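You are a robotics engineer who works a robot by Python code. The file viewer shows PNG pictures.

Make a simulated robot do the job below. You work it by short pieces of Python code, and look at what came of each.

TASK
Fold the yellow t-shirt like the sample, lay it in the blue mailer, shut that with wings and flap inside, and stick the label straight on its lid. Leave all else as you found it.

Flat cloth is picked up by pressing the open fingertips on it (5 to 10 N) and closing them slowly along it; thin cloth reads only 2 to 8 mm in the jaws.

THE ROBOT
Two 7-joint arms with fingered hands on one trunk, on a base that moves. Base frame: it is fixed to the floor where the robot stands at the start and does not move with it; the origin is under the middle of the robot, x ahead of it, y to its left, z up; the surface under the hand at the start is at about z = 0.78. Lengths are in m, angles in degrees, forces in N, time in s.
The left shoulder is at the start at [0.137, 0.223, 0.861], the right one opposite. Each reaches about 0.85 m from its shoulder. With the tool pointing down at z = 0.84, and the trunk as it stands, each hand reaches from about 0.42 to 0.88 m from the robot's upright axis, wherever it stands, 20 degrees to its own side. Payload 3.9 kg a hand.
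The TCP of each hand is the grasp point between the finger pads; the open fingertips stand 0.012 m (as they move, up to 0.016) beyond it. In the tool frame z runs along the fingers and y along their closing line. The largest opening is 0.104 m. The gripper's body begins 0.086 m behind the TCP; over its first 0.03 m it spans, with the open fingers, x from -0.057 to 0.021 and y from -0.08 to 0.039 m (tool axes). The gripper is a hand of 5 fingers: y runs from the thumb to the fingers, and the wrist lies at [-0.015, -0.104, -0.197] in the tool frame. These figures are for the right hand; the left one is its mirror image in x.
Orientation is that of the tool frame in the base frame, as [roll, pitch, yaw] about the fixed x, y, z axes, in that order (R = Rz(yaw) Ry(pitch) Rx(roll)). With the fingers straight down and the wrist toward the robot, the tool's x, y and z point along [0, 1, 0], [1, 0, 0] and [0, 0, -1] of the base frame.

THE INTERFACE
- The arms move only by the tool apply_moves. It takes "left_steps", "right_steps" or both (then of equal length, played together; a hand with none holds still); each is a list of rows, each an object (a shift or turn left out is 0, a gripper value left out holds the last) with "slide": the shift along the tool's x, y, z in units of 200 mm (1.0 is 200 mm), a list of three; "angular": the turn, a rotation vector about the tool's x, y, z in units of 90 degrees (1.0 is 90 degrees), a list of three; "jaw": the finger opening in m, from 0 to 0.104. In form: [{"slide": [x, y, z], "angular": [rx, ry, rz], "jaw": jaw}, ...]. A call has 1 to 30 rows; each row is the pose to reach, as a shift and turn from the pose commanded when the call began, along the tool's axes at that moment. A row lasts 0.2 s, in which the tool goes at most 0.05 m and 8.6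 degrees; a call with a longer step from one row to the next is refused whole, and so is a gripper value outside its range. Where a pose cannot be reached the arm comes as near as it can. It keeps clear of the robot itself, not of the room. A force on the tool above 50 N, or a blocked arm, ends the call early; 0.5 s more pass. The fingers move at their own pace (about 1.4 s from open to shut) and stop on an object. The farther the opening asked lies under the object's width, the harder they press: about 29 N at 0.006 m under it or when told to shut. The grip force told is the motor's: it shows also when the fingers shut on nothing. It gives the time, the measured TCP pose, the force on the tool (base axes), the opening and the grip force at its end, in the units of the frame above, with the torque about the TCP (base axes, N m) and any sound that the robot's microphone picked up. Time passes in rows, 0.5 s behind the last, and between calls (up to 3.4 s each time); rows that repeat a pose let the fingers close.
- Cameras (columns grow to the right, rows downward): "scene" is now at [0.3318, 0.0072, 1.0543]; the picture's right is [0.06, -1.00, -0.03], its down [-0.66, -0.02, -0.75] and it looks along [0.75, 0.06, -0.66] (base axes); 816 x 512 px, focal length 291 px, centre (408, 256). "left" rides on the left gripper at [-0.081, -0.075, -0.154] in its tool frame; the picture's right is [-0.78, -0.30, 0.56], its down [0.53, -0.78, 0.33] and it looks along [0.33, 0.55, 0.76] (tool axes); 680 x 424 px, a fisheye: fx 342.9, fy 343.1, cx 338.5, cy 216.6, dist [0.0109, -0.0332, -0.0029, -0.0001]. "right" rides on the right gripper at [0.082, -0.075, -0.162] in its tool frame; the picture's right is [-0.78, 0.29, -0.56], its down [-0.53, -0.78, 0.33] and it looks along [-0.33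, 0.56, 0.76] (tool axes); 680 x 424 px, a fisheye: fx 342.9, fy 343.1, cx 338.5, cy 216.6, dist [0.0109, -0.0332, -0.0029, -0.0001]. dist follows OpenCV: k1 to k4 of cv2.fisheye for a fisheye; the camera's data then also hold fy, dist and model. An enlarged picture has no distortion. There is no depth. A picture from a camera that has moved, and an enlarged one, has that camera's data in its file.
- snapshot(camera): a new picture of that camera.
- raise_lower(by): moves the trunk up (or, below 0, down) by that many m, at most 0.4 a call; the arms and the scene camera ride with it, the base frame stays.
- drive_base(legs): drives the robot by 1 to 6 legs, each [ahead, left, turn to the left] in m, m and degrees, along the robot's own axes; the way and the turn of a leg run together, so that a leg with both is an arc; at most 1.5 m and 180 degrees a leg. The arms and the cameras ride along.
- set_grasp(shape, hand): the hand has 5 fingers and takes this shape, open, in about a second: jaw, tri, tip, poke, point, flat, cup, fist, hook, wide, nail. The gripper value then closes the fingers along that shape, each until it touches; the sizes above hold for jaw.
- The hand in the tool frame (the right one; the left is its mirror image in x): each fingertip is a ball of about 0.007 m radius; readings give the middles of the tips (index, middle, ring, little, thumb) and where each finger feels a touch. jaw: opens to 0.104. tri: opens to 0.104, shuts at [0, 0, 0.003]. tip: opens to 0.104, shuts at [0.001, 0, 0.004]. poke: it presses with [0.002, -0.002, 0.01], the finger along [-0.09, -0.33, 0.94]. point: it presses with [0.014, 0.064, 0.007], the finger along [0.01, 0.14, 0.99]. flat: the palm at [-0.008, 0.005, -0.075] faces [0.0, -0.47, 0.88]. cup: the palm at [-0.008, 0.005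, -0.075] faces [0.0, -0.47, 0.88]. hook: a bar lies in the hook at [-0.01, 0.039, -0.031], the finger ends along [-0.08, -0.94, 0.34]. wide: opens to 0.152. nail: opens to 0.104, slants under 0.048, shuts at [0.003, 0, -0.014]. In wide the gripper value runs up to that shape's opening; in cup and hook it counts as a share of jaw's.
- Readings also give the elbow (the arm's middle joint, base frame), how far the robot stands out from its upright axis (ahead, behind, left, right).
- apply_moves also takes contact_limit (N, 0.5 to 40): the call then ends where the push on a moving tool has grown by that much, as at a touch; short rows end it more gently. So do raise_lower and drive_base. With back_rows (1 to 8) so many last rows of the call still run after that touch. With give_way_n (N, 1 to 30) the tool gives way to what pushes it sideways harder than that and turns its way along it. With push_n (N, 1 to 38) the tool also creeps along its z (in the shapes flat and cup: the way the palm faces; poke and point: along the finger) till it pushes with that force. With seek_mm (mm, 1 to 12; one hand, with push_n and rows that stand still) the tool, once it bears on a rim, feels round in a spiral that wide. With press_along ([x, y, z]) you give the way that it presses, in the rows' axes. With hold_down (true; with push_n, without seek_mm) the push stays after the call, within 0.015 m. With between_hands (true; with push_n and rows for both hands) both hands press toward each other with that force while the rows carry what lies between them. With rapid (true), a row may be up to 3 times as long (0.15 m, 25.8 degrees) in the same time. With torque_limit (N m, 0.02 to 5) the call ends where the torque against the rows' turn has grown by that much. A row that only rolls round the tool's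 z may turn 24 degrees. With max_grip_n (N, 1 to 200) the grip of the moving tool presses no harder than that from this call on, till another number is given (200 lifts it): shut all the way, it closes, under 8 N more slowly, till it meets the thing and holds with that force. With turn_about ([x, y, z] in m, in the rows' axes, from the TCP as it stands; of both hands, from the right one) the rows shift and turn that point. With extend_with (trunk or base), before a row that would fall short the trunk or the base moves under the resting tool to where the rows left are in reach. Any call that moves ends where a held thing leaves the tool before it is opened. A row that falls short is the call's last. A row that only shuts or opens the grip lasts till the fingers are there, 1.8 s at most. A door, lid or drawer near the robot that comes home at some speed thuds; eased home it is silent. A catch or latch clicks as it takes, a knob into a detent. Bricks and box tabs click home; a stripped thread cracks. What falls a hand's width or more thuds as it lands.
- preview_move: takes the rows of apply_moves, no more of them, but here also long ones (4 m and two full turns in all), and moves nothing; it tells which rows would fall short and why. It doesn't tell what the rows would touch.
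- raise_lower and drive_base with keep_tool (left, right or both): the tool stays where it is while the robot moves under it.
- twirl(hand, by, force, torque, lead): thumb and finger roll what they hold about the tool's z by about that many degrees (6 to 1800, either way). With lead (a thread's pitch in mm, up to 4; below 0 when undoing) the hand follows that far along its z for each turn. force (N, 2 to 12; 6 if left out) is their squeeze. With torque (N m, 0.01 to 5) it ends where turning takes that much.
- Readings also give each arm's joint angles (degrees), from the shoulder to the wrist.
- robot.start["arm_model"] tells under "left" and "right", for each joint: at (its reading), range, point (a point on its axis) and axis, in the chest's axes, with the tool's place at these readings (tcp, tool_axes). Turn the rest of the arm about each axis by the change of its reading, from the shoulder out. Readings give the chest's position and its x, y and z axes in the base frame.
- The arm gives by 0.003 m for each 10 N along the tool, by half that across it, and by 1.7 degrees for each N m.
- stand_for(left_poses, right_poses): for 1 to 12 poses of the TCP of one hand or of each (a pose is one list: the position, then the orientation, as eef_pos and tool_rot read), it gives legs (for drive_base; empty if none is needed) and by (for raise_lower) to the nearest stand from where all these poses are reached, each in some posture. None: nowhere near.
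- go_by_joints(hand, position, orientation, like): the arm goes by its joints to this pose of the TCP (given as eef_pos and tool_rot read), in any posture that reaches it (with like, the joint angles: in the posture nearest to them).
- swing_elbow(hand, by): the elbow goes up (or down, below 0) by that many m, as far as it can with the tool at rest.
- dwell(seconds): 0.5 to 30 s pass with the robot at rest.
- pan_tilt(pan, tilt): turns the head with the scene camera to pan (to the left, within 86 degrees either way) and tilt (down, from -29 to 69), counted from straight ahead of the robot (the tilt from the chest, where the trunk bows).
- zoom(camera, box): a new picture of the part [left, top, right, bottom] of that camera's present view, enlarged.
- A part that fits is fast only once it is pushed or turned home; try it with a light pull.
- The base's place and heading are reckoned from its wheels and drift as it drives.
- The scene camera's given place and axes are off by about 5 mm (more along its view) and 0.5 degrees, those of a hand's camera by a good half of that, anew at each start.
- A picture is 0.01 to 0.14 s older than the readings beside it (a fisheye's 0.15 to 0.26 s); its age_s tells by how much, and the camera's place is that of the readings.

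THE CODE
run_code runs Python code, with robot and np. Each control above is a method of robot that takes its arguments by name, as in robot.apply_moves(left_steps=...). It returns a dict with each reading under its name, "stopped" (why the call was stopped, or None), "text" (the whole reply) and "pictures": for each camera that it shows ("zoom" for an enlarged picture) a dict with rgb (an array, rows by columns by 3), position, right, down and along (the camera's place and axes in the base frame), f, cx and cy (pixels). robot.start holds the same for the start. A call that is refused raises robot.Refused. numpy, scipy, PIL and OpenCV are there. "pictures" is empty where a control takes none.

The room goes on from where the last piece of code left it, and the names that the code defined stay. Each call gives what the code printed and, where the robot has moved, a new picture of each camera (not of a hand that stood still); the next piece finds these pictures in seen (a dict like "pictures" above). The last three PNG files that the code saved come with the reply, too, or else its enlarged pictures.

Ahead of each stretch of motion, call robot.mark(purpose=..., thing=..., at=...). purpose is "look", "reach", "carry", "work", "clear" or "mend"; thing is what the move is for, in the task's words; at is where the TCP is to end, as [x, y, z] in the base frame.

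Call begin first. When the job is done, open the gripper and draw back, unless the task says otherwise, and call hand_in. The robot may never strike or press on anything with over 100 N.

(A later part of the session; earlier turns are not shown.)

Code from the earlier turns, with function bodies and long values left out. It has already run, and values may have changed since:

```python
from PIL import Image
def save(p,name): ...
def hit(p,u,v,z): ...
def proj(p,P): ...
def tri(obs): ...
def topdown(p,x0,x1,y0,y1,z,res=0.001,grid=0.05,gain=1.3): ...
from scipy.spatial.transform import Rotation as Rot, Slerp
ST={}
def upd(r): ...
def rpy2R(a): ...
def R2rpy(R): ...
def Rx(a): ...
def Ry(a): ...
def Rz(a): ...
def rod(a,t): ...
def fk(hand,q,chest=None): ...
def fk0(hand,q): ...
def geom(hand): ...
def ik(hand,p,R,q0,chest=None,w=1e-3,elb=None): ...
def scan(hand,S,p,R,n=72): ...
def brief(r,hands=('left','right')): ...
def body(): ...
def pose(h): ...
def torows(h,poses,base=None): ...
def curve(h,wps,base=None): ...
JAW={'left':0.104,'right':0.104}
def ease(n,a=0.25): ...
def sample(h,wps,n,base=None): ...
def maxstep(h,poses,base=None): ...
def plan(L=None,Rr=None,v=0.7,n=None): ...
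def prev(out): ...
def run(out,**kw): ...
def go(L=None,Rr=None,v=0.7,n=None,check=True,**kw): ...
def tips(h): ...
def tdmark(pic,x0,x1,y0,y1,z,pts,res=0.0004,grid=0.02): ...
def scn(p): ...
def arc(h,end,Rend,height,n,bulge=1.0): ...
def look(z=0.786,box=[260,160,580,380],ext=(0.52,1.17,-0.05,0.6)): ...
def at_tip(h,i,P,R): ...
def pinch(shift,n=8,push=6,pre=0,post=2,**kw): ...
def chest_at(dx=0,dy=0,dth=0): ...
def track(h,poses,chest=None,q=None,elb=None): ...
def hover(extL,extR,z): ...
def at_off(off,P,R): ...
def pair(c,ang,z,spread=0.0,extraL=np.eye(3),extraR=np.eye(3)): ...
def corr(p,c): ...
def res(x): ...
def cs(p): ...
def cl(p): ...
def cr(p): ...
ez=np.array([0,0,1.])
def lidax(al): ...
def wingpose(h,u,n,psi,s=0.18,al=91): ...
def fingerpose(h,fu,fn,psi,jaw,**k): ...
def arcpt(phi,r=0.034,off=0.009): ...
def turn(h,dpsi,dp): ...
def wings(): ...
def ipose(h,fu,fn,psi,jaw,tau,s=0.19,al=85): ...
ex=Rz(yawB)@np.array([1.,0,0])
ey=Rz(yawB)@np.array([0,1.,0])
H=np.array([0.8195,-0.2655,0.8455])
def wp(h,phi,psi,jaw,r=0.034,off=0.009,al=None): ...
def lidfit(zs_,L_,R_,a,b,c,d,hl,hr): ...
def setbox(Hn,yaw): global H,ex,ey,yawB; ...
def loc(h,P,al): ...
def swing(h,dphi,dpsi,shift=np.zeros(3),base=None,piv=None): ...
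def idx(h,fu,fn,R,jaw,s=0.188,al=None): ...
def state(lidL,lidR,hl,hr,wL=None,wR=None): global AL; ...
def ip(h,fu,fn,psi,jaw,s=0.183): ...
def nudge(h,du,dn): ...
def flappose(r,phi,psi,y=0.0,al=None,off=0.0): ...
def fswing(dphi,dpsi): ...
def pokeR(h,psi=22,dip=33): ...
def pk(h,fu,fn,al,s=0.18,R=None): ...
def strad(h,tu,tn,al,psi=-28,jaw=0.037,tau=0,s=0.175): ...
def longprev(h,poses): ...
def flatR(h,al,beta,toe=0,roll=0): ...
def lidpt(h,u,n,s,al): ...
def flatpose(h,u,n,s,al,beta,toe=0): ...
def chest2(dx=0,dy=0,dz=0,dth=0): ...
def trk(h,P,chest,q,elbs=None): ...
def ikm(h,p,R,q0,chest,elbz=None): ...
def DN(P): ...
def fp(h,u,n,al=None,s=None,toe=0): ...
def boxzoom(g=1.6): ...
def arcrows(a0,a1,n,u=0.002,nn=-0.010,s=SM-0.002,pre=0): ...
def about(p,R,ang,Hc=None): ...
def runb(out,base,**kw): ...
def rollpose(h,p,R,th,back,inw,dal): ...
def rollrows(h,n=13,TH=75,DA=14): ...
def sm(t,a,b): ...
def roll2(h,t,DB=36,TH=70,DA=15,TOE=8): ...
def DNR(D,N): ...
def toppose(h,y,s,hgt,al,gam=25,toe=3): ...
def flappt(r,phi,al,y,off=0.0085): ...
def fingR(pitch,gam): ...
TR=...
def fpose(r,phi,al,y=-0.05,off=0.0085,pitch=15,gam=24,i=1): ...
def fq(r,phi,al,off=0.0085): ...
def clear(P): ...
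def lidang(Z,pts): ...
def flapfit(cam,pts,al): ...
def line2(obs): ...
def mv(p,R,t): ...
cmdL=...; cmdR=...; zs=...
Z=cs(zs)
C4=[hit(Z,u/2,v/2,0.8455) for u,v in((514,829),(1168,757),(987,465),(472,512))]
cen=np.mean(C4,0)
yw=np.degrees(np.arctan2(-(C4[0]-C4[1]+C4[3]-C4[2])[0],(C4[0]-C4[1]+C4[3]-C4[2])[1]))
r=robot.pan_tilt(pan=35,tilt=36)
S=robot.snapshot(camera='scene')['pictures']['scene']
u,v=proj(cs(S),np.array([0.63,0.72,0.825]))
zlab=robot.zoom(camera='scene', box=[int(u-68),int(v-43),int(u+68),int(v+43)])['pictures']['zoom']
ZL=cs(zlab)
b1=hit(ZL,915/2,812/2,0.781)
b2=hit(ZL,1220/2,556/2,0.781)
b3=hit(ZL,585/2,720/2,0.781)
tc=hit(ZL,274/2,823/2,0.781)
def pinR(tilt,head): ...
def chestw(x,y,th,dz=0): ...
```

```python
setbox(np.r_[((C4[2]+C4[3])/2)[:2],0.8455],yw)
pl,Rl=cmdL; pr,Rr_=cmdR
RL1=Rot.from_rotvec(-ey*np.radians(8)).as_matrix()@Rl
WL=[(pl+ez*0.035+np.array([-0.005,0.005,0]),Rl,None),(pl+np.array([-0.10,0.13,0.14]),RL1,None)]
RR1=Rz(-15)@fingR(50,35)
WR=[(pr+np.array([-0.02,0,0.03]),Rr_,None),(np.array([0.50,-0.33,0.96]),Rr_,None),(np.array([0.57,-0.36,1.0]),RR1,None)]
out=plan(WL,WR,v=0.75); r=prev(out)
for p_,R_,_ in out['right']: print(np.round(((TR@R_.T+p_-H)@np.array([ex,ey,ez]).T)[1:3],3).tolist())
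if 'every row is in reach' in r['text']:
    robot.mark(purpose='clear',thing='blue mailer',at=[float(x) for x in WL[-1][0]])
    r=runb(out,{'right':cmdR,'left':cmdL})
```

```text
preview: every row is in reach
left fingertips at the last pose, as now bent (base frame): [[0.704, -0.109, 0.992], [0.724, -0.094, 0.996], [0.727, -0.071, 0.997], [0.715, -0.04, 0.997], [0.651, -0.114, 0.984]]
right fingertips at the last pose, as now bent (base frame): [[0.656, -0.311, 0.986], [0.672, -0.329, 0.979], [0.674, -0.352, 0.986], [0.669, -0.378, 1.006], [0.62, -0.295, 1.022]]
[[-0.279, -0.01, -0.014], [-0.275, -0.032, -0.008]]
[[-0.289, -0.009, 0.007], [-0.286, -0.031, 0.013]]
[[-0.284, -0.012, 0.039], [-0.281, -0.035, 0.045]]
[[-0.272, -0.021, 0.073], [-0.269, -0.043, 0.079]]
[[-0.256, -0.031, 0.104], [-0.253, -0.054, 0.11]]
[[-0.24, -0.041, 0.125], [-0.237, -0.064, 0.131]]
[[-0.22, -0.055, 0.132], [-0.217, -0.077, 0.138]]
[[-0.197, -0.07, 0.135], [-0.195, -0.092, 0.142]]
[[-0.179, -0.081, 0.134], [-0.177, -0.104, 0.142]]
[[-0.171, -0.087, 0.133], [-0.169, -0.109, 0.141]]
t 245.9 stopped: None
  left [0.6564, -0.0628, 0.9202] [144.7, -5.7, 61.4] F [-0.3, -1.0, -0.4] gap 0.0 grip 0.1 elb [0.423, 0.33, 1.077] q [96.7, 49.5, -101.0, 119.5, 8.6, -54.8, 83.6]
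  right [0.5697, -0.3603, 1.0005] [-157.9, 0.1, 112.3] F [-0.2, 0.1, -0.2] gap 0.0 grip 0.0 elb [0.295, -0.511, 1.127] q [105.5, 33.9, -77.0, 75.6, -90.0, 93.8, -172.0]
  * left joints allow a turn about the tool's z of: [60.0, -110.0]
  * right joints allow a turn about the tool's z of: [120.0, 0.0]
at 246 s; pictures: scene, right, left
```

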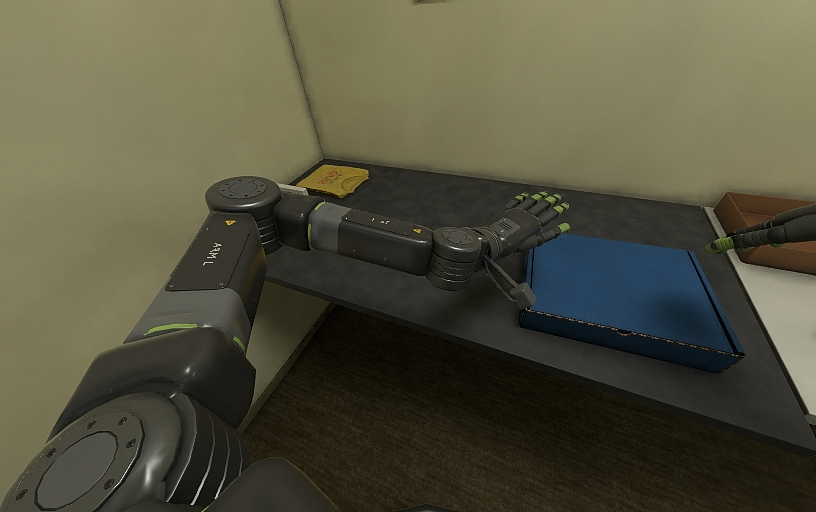

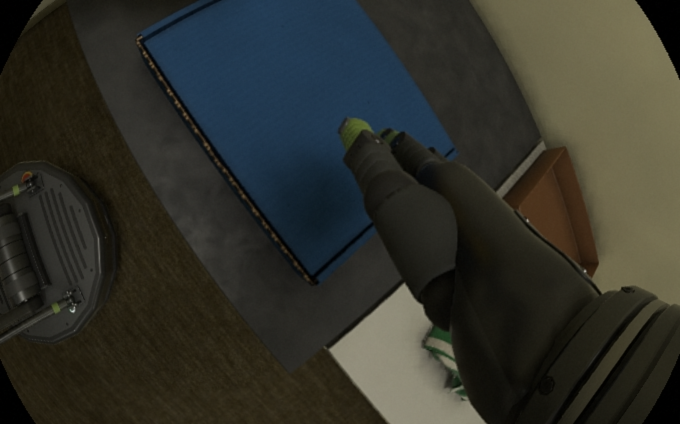

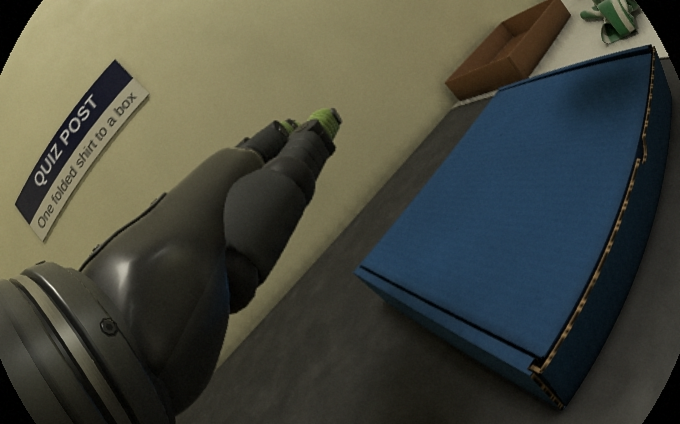

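```python
zl=robot.zoom(camera='left', box=[490,250,680,424])['pictures']['zoom']; Image.fromarray(np.asarray(zl['rgb'])).point(lambda v:min(255,int(v*2))).save('c.png')
robot.mark(purpose='reach',thing='label',at=[0.563,0.73,0.851])
r=robot.drive_base(legs=[[-0.0155,0.2146,20]]); brief(r); body()
r=robot.set_grasp(shape='tri',hand='left'); upd(r); JAW['left']=0.104; print(ST['left_fingertips'],ST['left_finger_gap'])
S=robot.snapshot(camera='scene')['pictures']['scene']
u,v=proj(cs(S),np.array([0.61,0.73,0.84])); print(u,v)
zlab=robot.zoom(camera='scene', box=[int(u-68),int(v-43),int(u+68),int(v+43)])['pictures']['zoom']; Image.fromarray(np.asarray(zlab['rgb'])).point(lambda v:min(255,int(v*1.5))).resize((1632,1024),Image.LANCZOS).save('a.png')
```

```text
t 248.1 stopped: None
  left [0.6165, 0.3559, 0.9198] [144.8, -5.8, 81.0] F [-0.2, -1.2, -0.2] gap 0.0 grip 0.1 elb [0.267, 0.647, 1.077] q [96.8, 49.4, -101.1, 119.4, 8.8, -54.9, 83.5]
  right [0.6337, 0.047, 1.0007] [-158.0, 0.1, 131.8] F [0.0, 0.1, 0.0] gap 0.0 grip 0.1 elb [0.425, -0.188, 1.127] q [105.4, 33.8, -77.1, 75.6, -89.9, 93.6, -172.1]
{'robot x, y, heading': [0.0496, 0.1596, 7.4], 'chest position': [0.0617, 0.1594, 1.087], 'chest axes': [[0.9838, 0.1251, -0.1287], [-0.1262, 0.992, -0.0011], [0.1275, 0.0173, 0.9917]], 'trunk travel left (down, up)': [-0.204, 0.188], 'stands out': [0.67, 0.41, 0.53, 0.46], 'head pan, tilt': [35.0, 36.0]}
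[[-0.0094, 0.0595, 0.0016], [0.0088, 0.0604, 0.0041], [0.0246, -0.0067, -0.0502], [0.0373, -0.0086, -0.0565], [-0.0077, -0.0534, 0.0031]] 0.0977
389.9309744850862 218.75832469955287
at 249 s; pictures: scene, right, left, c.png, a.png
```

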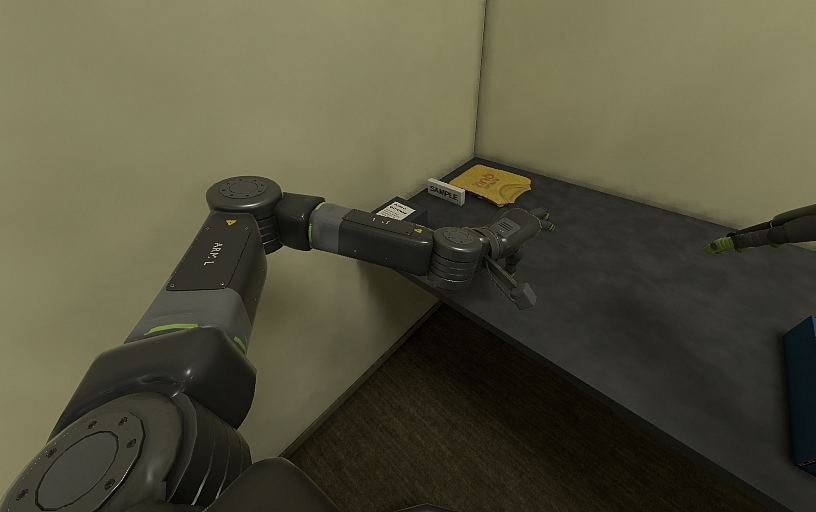

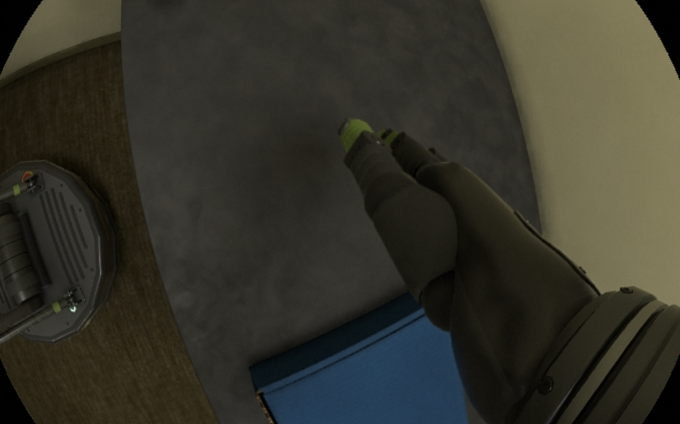

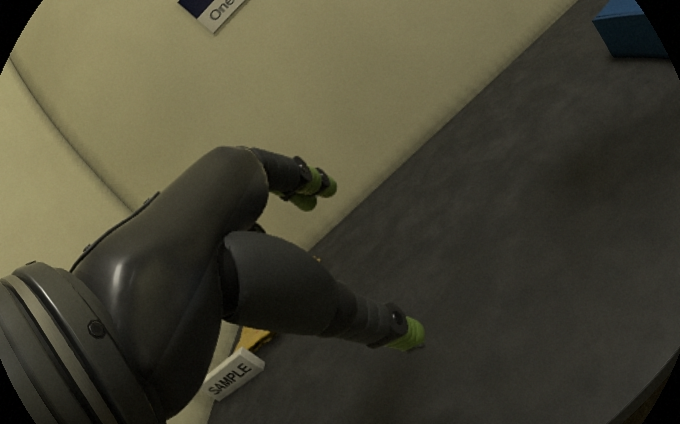

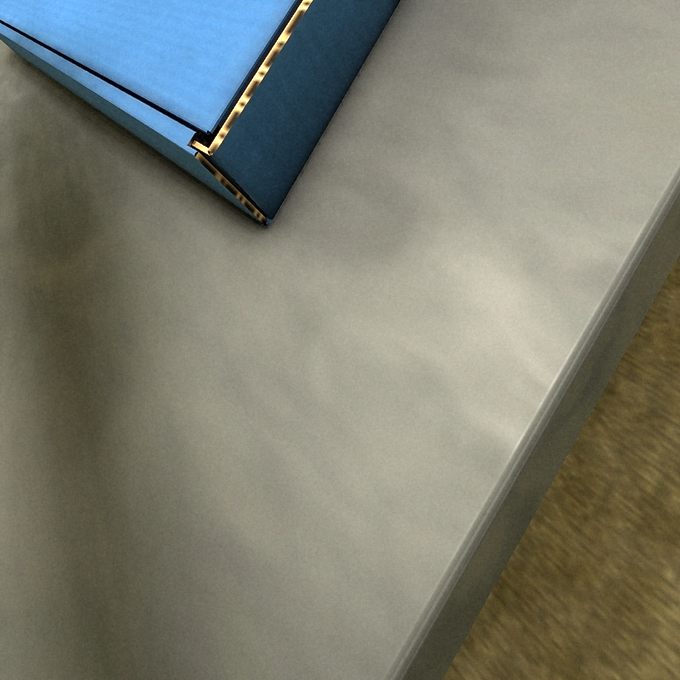

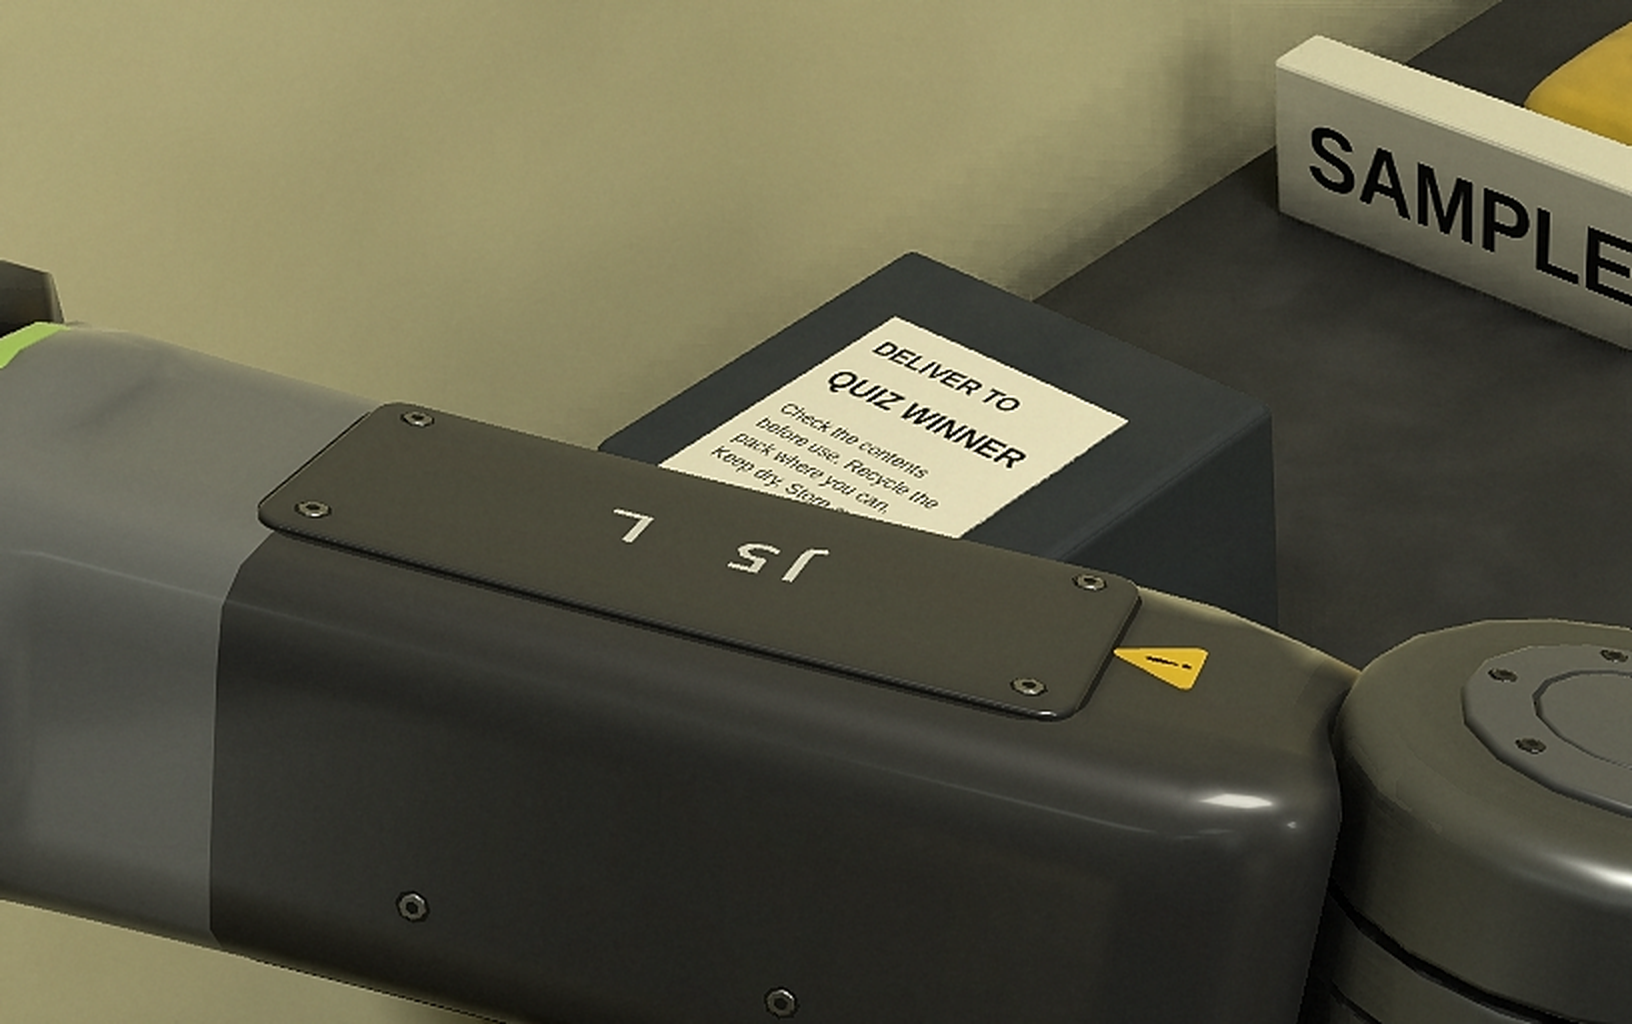

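```python
ZL2=cs(zlab)
print(hit(ZL2,895/2,318/2,0.851),hit(ZL2,1128/2,421/2,0.851),'old',hit(ZL,749/2,314/2,0.851),hit(ZL,970/2,363/2,0.851))
print('wall foot',hit(ZL2,1100/2,260/2,0.781))
Ppre=np.array([0.49,0.715,0.858]); Rpk=pinR(10,5)
q0=np.array(ST['left_joint angles'])
TL=np.array(ST['left_fingertips'])[[0,1,4]]; CAM=np.array([-0.081,-0.075,-0.154])
for seed in([30,55,-45,80,75,50,-12],[45,58,-70,80,90,58,-16]):
    q1,ep,er,pts=ik('left',Ppre,Rpk,seed); print(np.round(q1),ep,er)
    for t in np.linspace(0,1,9):
        p,R,pts=fk('left',q0+(q1-q0)*t); X=np.vstack([TL,CAM])@R.T+p
        print('  tcp',np.round(p,3),'thumb',np.round(X[2],3),'idx',np.round(X[0],3),'cam',np.round(X[3],2),'elb',np.round(pts[3],2),'wr',np.round(pts[5],2))
print(longprev('left',[(np.array([0.53,0.55,0.91]),pinR(35,0)),(Ppre,Rpk),(np.array([0.563,0.73,0.851]),Rpk)]))
```

```text
[0.6713 0.7649 0.851 ] [0.6703 0.6881 0.851 ] old [0.6681 0.7696 0.851 ] [0.6674 0.6925 0.851 ]
wall foot [0.8059 0.8214 0.781 ]
[ 13.  76. -48.  87.  81.  69.  -5.] 3.548046999594713e-06 0.0003914679910295055
  tcp [0.614 0.354 0.922] thumb [0.572 0.356 0.888] idx [0.661 0.333 0.954] cam [0.45 0.29 0.99] elb [0.27 0.65 1.08] wr [0.42 0.39 1.02]
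  tcp [0.597 0.346 0.863] thumb [0.551 0.353 0.835] idx [0.645 0.32  0.889] cam [0.44 0.31 0.96] elb [0.25 0.66 1.04] wr [0.43 0.42 0.99]
  tcp [0.579 0.345 0.826] thumb [0.533 0.355 0.801] idx [0.625 0.316 0.853] cam [0.43 0.35 0.94] elb [0.22 0.67 1.01] wr [0.43 0.45 0.95]
  tcp [0.567 0.357 0.809] thumb [0.522 0.367 0.781] idx [0.61  0.33  0.841] cam [0.41 0.38 0.92] elb [0.19 0.67 0.99] wr [0.42 0.49 0.91]
  tcp [0.562 0.39  0.805] thumb [0.52  0.395 0.772] idx [0.602 0.368 0.845] cam [0.4  0.43 0.89] elb [0.16 0.68 0.97] wr [0.41 0.54 0.88]
  tcp [0.559 0.446 0.809] thumb [0.522 0.444 0.77 ] idx [0.595 0.431 0.856] cam [0.38 0.47 0.87] elb [0.13 0.69 0.97] wr [0.38 0.58 0.84]
  tcp [0.551 0.525 0.819] thumb [0.523 0.516 0.773] idx [0.58  0.516 0.871] cam [0.36 0.52 0.84] elb [0.1  0.69 0.97] wr [0.35 0.62 0.82]
  tcp [0.53  0.618 0.834] thumb [0.513 0.606 0.784] idx [0.55  0.612 0.89 ] cam [0.35 0.57 0.82] elb [0.07 0.7  0.98] wr [0.31 0.67 0.8 ]
  tcp [0.49  0.715 0.858] thumb [0.484 0.707 0.805] idx [0.503 0.707 0.916] cam [0.33 0.62 0.81] elb [0.05 0.7  0.99] wr [0.28 0.71 0.79]
[ 35.  79. -75.  87.  87.  74.  -6.] 2.1156206706100775e-06 0.00028485901792863437
  tcp [0.614 0.354 0.922] thumb [0.572 0.356 0.888] idx [0.661 0.333 0.954] cam [0.45 0.29 0.99] elb [0.27 0.65 1.08] wr [0.42 0.39 1.02]
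  tcp [0.594 0.351 0.859] thumb [0.548 0.359 0.832] idx [0.642 0.324 0.884] cam [0.44 0.32 0.96] elb [0.25 0.66 1.05] wr [0.43 0.42 0.99]
  tcp [0.573 0.35  0.82 ] thumb [0.526 0.362 0.796] idx [0.619 0.32  0.844] cam [0.42 0.35 0.94] elb [0.22 0.67 1.03] wr [0.43 0.46 0.95]
  tcp [0.558 0.361 0.802] thumb [0.513 0.373 0.776] idx [0.601 0.33  0.832] cam [0.41 0.39 0.92] elb [0.2  0.68 1.01] wr [0.42 0.5  0.91]
  tcp [0.553 0.389 0.8  ] thumb [0.51  0.397 0.768] idx [0.593 0.364 0.838] cam [0.39 0.43 0.89] elb [0.17 0.69 1.  ] wr [0.41 0.54 0.88]
  tcp [0.553 0.441 0.807] thumb [0.515 0.441 0.768] idx [0.588 0.424 0.852] cam [0.38 0.48 0.87] elb [0.14 0.69 0.99] wr [0.38 0.58 0.85]
  tcp [0.549 0.518 0.818] thumb [0.52  0.51  0.773] idx [0.578 0.508 0.87 ] cam [0.36 0.52 0.85] elb [0.12 0.7  1.  ] wr [0.35 0.63 0.82]
  tcp [0.531 0.613 0.834] thumb [0.513 0.602 0.784] idx [0.551 0.607 0.89 ] cam [0.35 0.57 0.83] elb [0.09 0.7  1.  ] wr [0.32 0.67 0.8 ]
  tcp [0.49  0.715 0.858] thumb [0.484 0.707 0.805] idx [0.503 0.707 0.916] cam [0.33 0.62 0.81] elb [0.07 0.7  1.01] wr [0.28 0.71 0.79]
every row is in reach
at 249 s; pictures: scene
```

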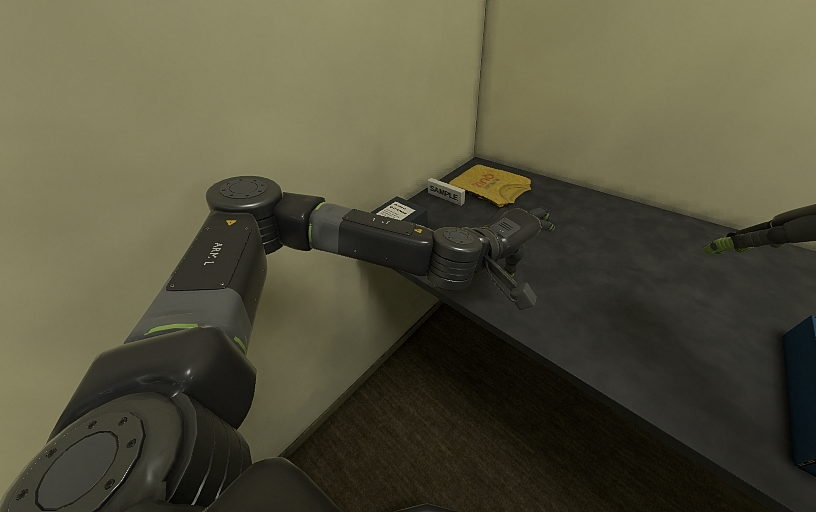

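```python
Rpk=pinR(10,8)
WL=[(np.array([0.52,0.52,0.915]),pinR(35,2),0.06),(np.array([0.485,0.68,0.872]),pinR(16,8),0.04),(np.array([0.505,0.718,0.857]),Rpk,0.034)]
out=plan(L=WL,v=0.75); r=prev(out)
track('left',[x[:2] for x in out['left']]+[(np.array([0.566,0.726,0.851]),Rpk)])
```

```text
preview: every row is in reach
left fingertips at the last pose, as now bent (base frame): [[0.519, 0.711, 0.915], [0.517, 0.729, 0.915], [0.45, 0.736, 0.858], [0.44, 0.747, 0.858], [0.499, 0.711, 0.8]]
left [0.61  0.363 0.92 ] err 0.000 0.0 [  96.   51. -101.  120.    7.  -55.   85.] elb [0.26 0.65 1.07] wr [0.41 0.4  1.02]
left [0.597 0.38  0.92 ] err 0.000 0.0 [  94.   55. -101.  123.    2.  -55.   87.] elb [0.24 0.67 1.07] wr [0.4  0.41 1.01]
left [0.578 0.406 0.919] err 0.000 0.0 [  91.   61. -101.  127.   -6.  -55.   91.] elb [0.21 0.68 1.06] wr [0.37 0.43 1.  ]
left [0.559 0.436 0.919] err 0.000 0.0 [  87.   68. -101.  130.  -15.  -53.   97.] elb [0.17 0.7  1.05] wr [0.35 0.46 0.98]
left [0.542 0.467 0.917] err 0.000 0.0 [  84.   74. -101.  131.  -26.  -52.  104.] elb [0.13 0.7  1.05] wr [0.32 0.48 0.97]
left [0.528 0.499 0.916] err 0.000 0.0 [  81.   80. -102.  131.  -36.  -51.  113.] elb [0.1  0.71 1.06] wr [0.31 0.51 0.95]
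left [0.517 0.531 0.914] err 0.000 0.0 [  79.   84. -103.  129.  -47.  -51.  123.] elb [0.08 0.71 1.06] wr [0.29 0.54 0.94]
left [0.506 0.564 0.909] err 0.000 0.0 [  76.   87. -105.  125.  -59.  -53.  133.] elb [0.06 0.71 1.06] wr [0.28 0.56 0.92]
left [0.497 0.598 0.899] err 0.000 0.0 [  74.   88. -107.  120.  -69.  -57.  143.] elb [0.05 0.71 1.06] wr [0.27 0.59 0.89]
left [0.49  0.633 0.888] err 0.000 0.0 [  72.   88. -109.  114.  -76.  -63.  151.] elb [0.05 0.71 1.06] wr [0.27 0.62 0.86]
left [0.485 0.666 0.877] err 0.000 0.0 [  70.   86. -111.  106.  -80.  -69.  159.] elb [0.06 0.71 1.06] wr [0.27 0.65 0.84]
left [0.488 0.693 0.867] err 0.000 0.0 [  68.   83. -111.   98.  -82.  -75.  164.] elb [0.08 0.71 1.05] wr [0.27 0.68 0.81]
left [0.499 0.71  0.861] err 0.000 0.0 [  67.   79. -111.   90.  -83.  -78.  169.] elb [0.1  0.71 1.03] wr [0.28 0.69 0.8 ]
left [0.505 0.718 0.857] err 0.000 0.0 [  66.   77. -111.   86.  -83.  -80.  171.] elb [0.11 0.71 1.03] wr [0.29 0.7  0.79]
left [0.566 0.726 0.851] err 0.001 0.8 [ 48.  69. -81.  75. -89. -67. 172.] elb [0.12 0.69 0.98] wr [0.35 0.71 0.78]
at 249 s; pictures: scene
```

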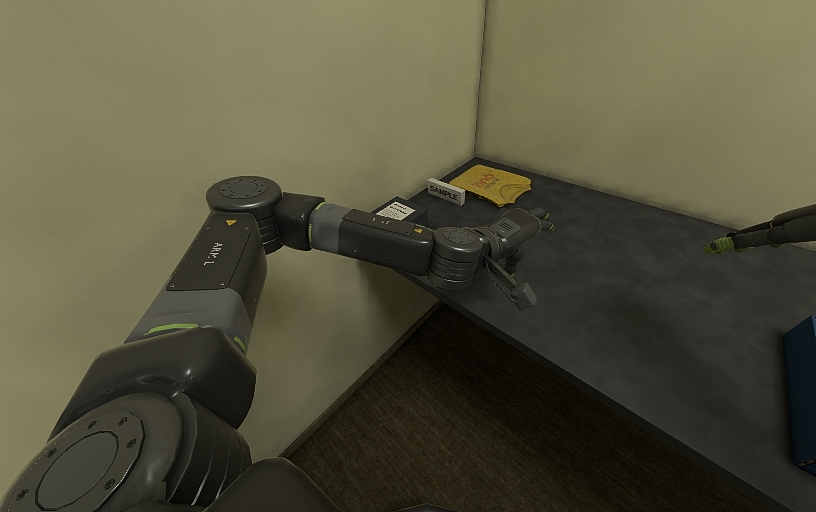

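```python
Rpk=Rot.from_rotvec([0,np.radians(10),0]).as_matrix()@pinR(0,14)
WL=[(np.array([0.53,0.52,0.915]),pinR(35,5),0.06),(np.array([0.49,0.675,0.87]),pinR(15,13),0.04),(np.array([0.515,0.716,0.855]),Rpk,0.034)]
robot.mark(purpose='reach',thing='label',at=[0.566,0.726,0.851])
r=go(L=WL,v=0.75); print(tips('left'),ST['left_fingertips'])
S=robot.snapshot(camera='scene')['pictures']['scene']
u,v=proj(cs(S),np.array([0.59,0.73,0.84]))
zlab=robot.zoom(camera='scene', box=[int(u-68),int(v-43),int(u+68),int(v+43)])['pictures']['zoom']; Image.fromarray(np.asarray(zlab['rgb'])).point(lambda v:min(255,int(v*1.5))).resize((1632,1024),Image.LANCZOS).save('a.png')
Lc=robot.snapshot(camera='left')['pictures']['left']; u,v=proj(cl(Lc),np.array([0.56,0.73,0.851])); print(u,v)
zl=robot.zoom(camera='left', box=[int(u-110),int(v-110),int(u+110),int(v+110)])['pictures']['zoom']; Image.fromarray(np.asarray(zl['rgb'])).point(lambda v:min(255,int(v*1.6))).save('b.png')
```

```text
t 252.4 stopped: None
  left [0.5145, 0.7164, 0.8547] [99.4, -2.2, 103.6] F [-1.2, -4.6, 0.3] gap 0.0319 grip 0.1 elb [0.113, 0.704, 1.021] q [64.3, 75.2, -108.5, 88.3, -78.5, -80.9, 161.7]
  * left joints allow a turn about the tool's z of: [100.0, -30.0]
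[[0.5242 0.7087 0.8773]
 [0.5209 0.7252 0.878 ]
 [0.4536 0.7276 0.8579]
 [0.4448 0.7365 0.8585]
 [0.5132 0.7174 0.8297]] [[-0.0089, 0.0239, 0.0038], [0.0079, 0.0241, 0.0044], [0.0253, -0.007, -0.0562], [0.0361, -0.0079, -0.0626], [0.0003, -0.0249, 0.0031]]
376.50878869001076 288.70688997922787
at 252 s; pictures: scene, left, a.png, b.png
```

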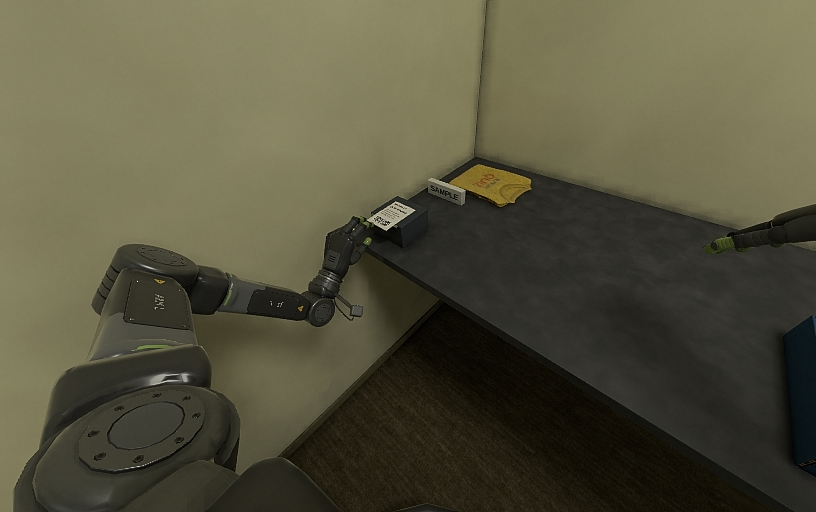

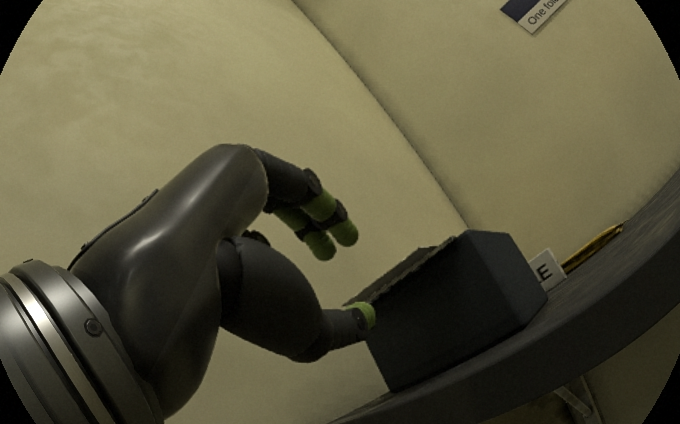

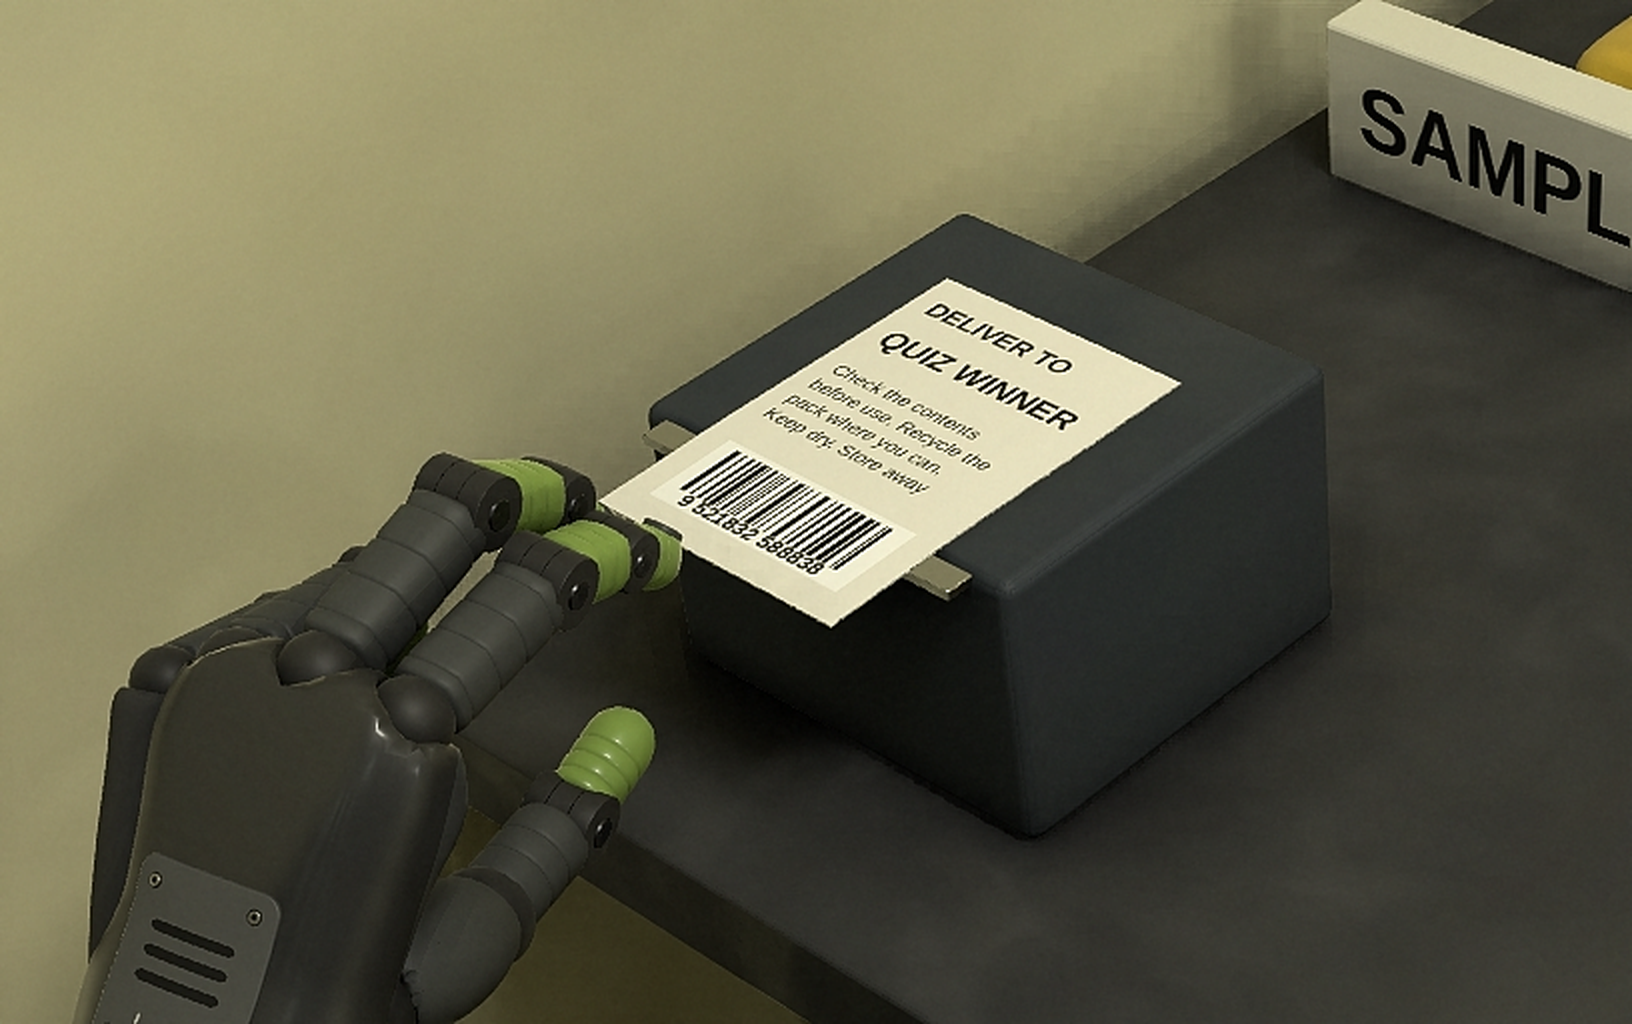

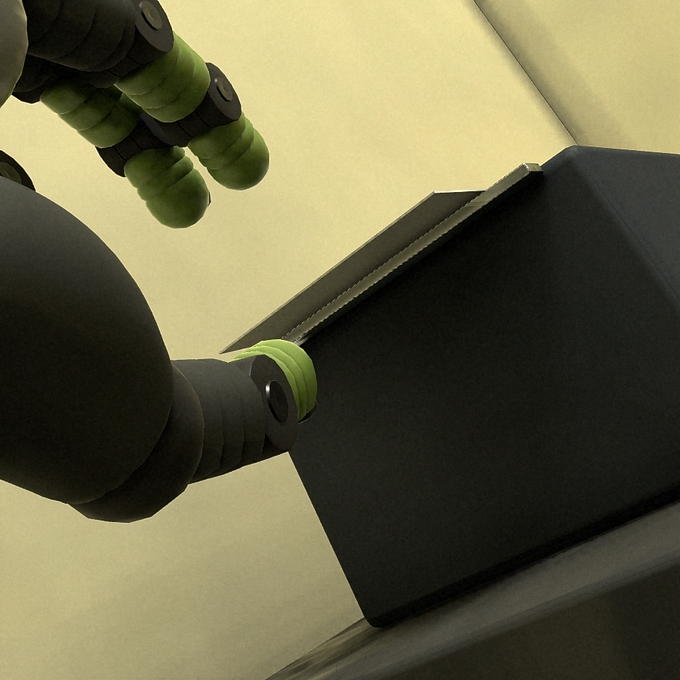

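```python
ZL3=cs(zlab); HL=cl(zl)
nr,e1=tri([(ZL3,832/2,626/2),(HL,435,192)]); nl,e2=tri([(ZL3,599/2,500/2),(HL,221,352)]); bar,e3=tri([(ZL3,949/2,592/2),(HL,524,164)])
print(nr,e1,nl,e2,bar,e3)
zz=(nr[2]+nl[2])/2
LC=np.array([hit(ZL3,u/2,v/2,zz) for u,v in((599,500),(832,626),(1181,382),(947,279))]); print(np.round(LC,4))
ax=(LC[2]+LC[3]-LC[0]-LC[1])/2; print('len',np.linalg.norm(ax),'yaw',np.degrees(np.arctan2(ax[1],ax[0])),'width',np.linalg.norm(LC[0]-LC[1]))
for P in tips('left')[[0,1,4]]: print(proj(HL,P),proj(ZL3,P)*2)
```

```text
[0.5524 0.6845 0.8539] [0.0006975743935132875, 0.0006975743935131402] [0.5541 0.7613 0.8541] [0.0007924102891486577, 0.0007924102891487854] [0.5765 0.6725 0.8536] [0.0006689884124700071, 0.0006689884124700888]
[[0.5538 0.7623 0.854 ]
 [0.5523 0.6852 0.854 ]
 [0.6674 0.685  0.854 ]
 [0.6683 0.7614 0.854 ]]
len 0.11480176786087763 yaw -0.27959389674644664 width 0.07702967865827233
[233.4071 164.5621] [646.0053 563.6084]
[176.8276 202.6269] [581.6555 541.0611]
[271.9509 392.0009] [617.5072 749.2245]
at 252 s; pictures: none, as the robot has not moved
```

```python
Ppk=np.array([0.5645,0.7232,0.8548]); p0,_=pose('left')
rows=sample('left',[(Ppk,Rpk,0.02)],5)+[(Ppk,Rpk,0.01),(Ppk,Rpk,0.0)]
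robot.mark(purpose='reach',thing='label',at=[float(x) for x in Ppk])
r=run({'left':rows},max_grip_n=10); cmdL=(Ppk,Rpk); print(tips('left'),ST['left_fingertips'])
def labpics(P=None):
    P=pose('left')[0]+np.array([0.03,0,0]) if P is None else P
    S=robot.snapshot(camera='scene')['pictures']['scene']; u,v=proj(cs(S),P)
    a=robot.zoom(camera='scene', box=[int(u-68),int(v-43),int(u+68),int(v+43)])['pictures']['zoom']; Image.fromarray(np.asarray(a['rgb'])).point(lambda v:min(255,int(v*1.4))).resize((1632,1024),Image.LANCZOS).save('a.png')
    b=robot.zoom(camera='left', box=[250,170,500,420])['pictures']['zoom']; Image.fromarray(np.asarray(b['rgb'])).point(lambda v:min(255,int(v*1.6))).save('b.png')
    return a,b
za,zb=labpics()
```

```text
t 255.5 stopped: None
  left [0.5654, 0.7238, 0.8545] [99.8, -2.6, 104.1] F [0.6, -4.0, 1.3] gap 0.0001 grip 9.8 elb [0.145, 0.695, 1.007] q [65.8, 69.1, -105.6, 79.7, -76.7, -75.7, 163.0]
  * left_mean force: [-0.82, -4.31, 0.55]
  * left_touch: [[-0.0082, 0.0014, 0.0051], [0.009, -0.0003, 0.0037], -, -, [0.0, -0.0009, 0.0005]]
  * right_mean force: [-0.07, -0.08, 0.01]
  * left joints allow a turn about the tool's z of: [110.0, -270.0]
[[0.5721 0.7169 0.8595]
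 [0.5669 0.7326 0.8597]
 [0.5029 0.7329 0.8586]
 [0.4934 0.743  0.8598]
 [0.5665 0.7245 0.8485]] [[-0.0081, 0.0061, 0.0038], [0.0084, 0.0054, 0.0027], [0.0242, -0.007, -0.0581], [0.0364, -0.0075, -0.0648], [0.0001, -0.0057, 0.0022]]
at 256 s; pictures: scene, left, a.png, b.png
```

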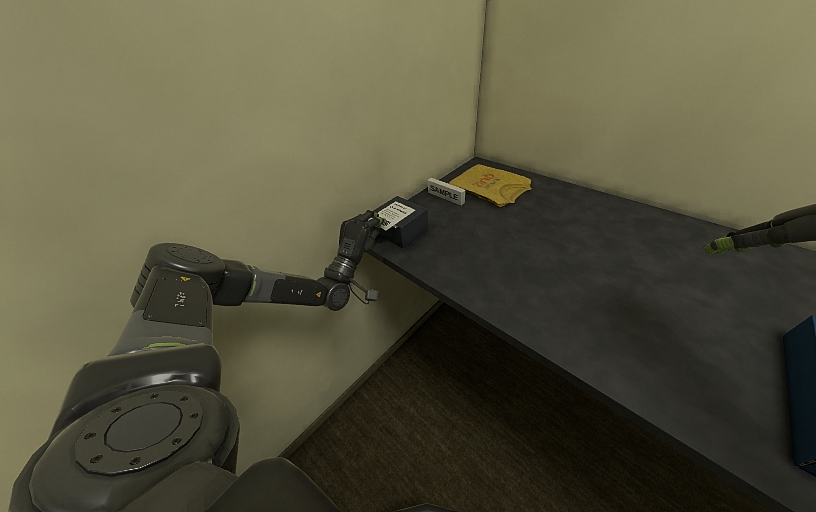

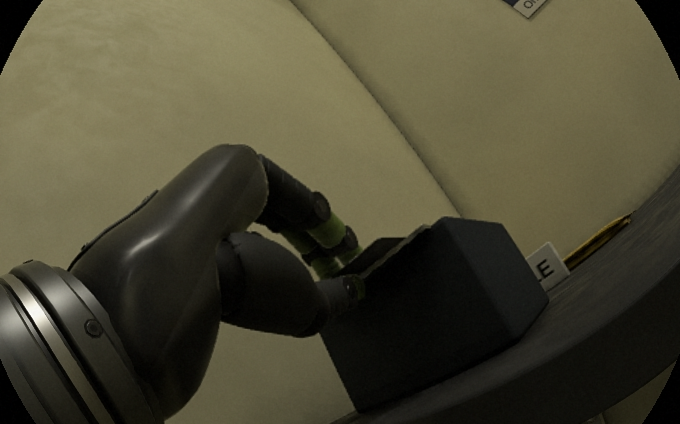

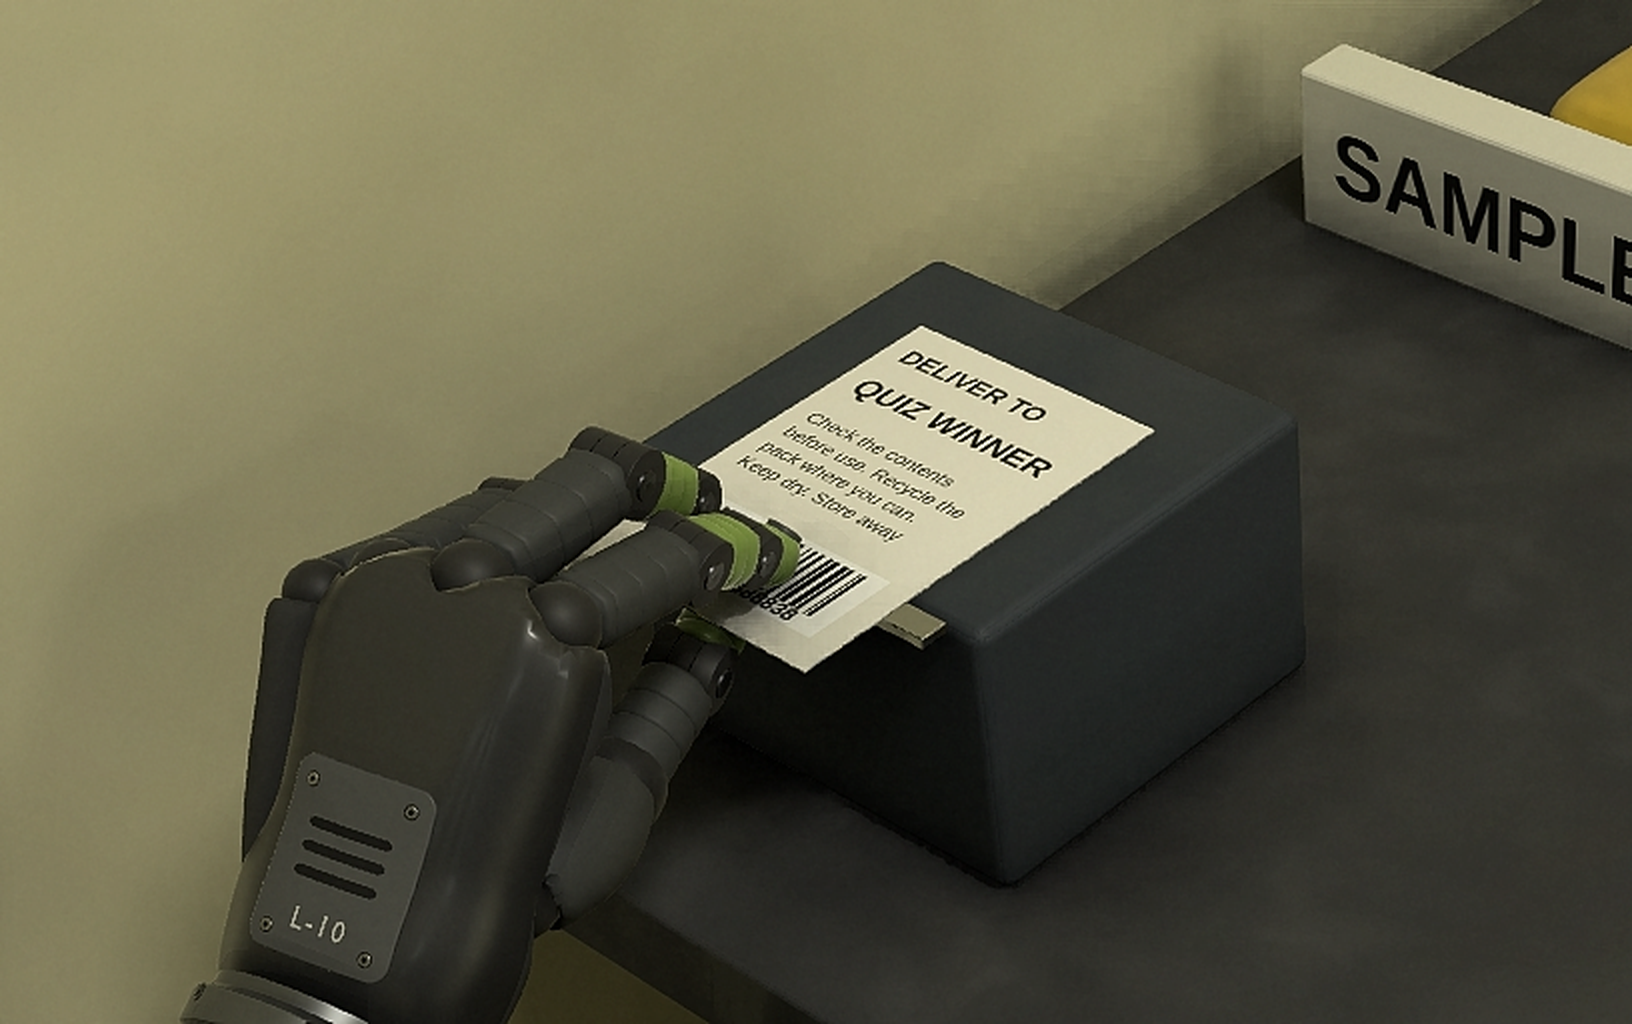

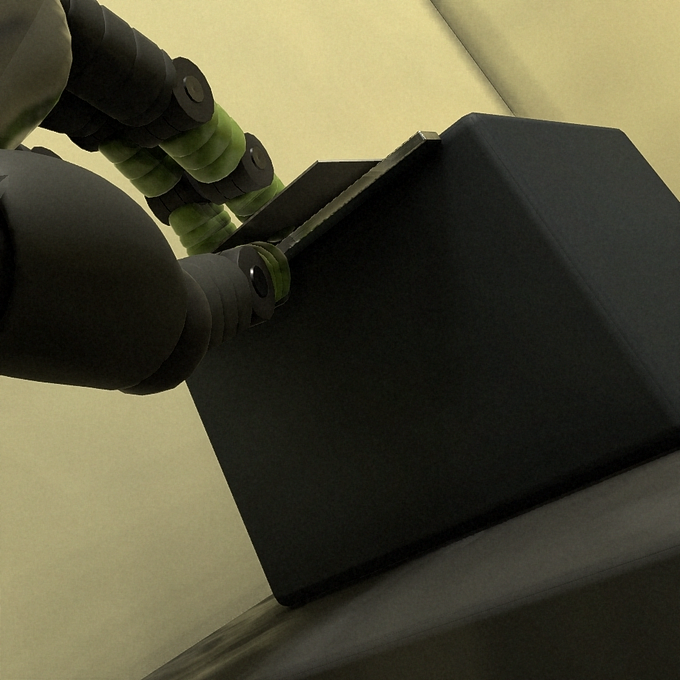

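```python
E=np.array([0.668,0.723,0.854])
def peel(a,back,up=0):
    Q=Rot.from_rotvec([0,np.radians(a),0]).as_matrix(); return (E+Q@(Ppk-E)+np.array([-back,0,up]),Q@Rpk,None)
WL=[peel(4,0.004),peel(9,0.018,0.004),peel(12,0.04,0.022)]
out={'left':sample('left',WL,9,base=cmdL)}
robot.mark(purpose='carry',thing='label',at=[float(x) for x in WL[-1][0]])
r=runb(out,{'left':cmdL},contact_limit=12); cmdL=WL[-1][:2]; print(tips('left'),ST['left_fingertips'])
za,zb=labpics()
```

```text
t 258.5 stopped: None
  left [0.5273, 0.724, 0.8984] [111.7, -5.4, 103.1] F [0.2, 0.6, -0.1] gap 0.0 grip 10.0 elb [0.066, 0.712, 1.061] q [72.4, 86.1, -102.8, 99.9, -74.2, -55.8, 153.4]
  * left_touch: [[-0.0082, -0.0004, 0.0041], [0.0092, 0.0004, 0.0031], -, -, [0.0, 0.0003, 0.0021]]
  * left joints allow a turn about the tool's z of: [60.0, -200.0]
[[0.5346 0.7165 0.901 ]
 [0.5309 0.7328 0.904 ]
 [0.4617 0.7321 0.9211]
 [0.4526 0.7427 0.9224]
 [0.5271 0.7246 0.8923]] [[-0.0087, 0.0052, 0.0038], [0.0083, 0.0065, 0.0033], [0.0248, -0.0039, -0.0652], [0.0373, -0.0062, -0.0713], [0.0001, -0.0057, 0.0022]]
at 259 s; pictures: scene, left, a.png, b.png
```

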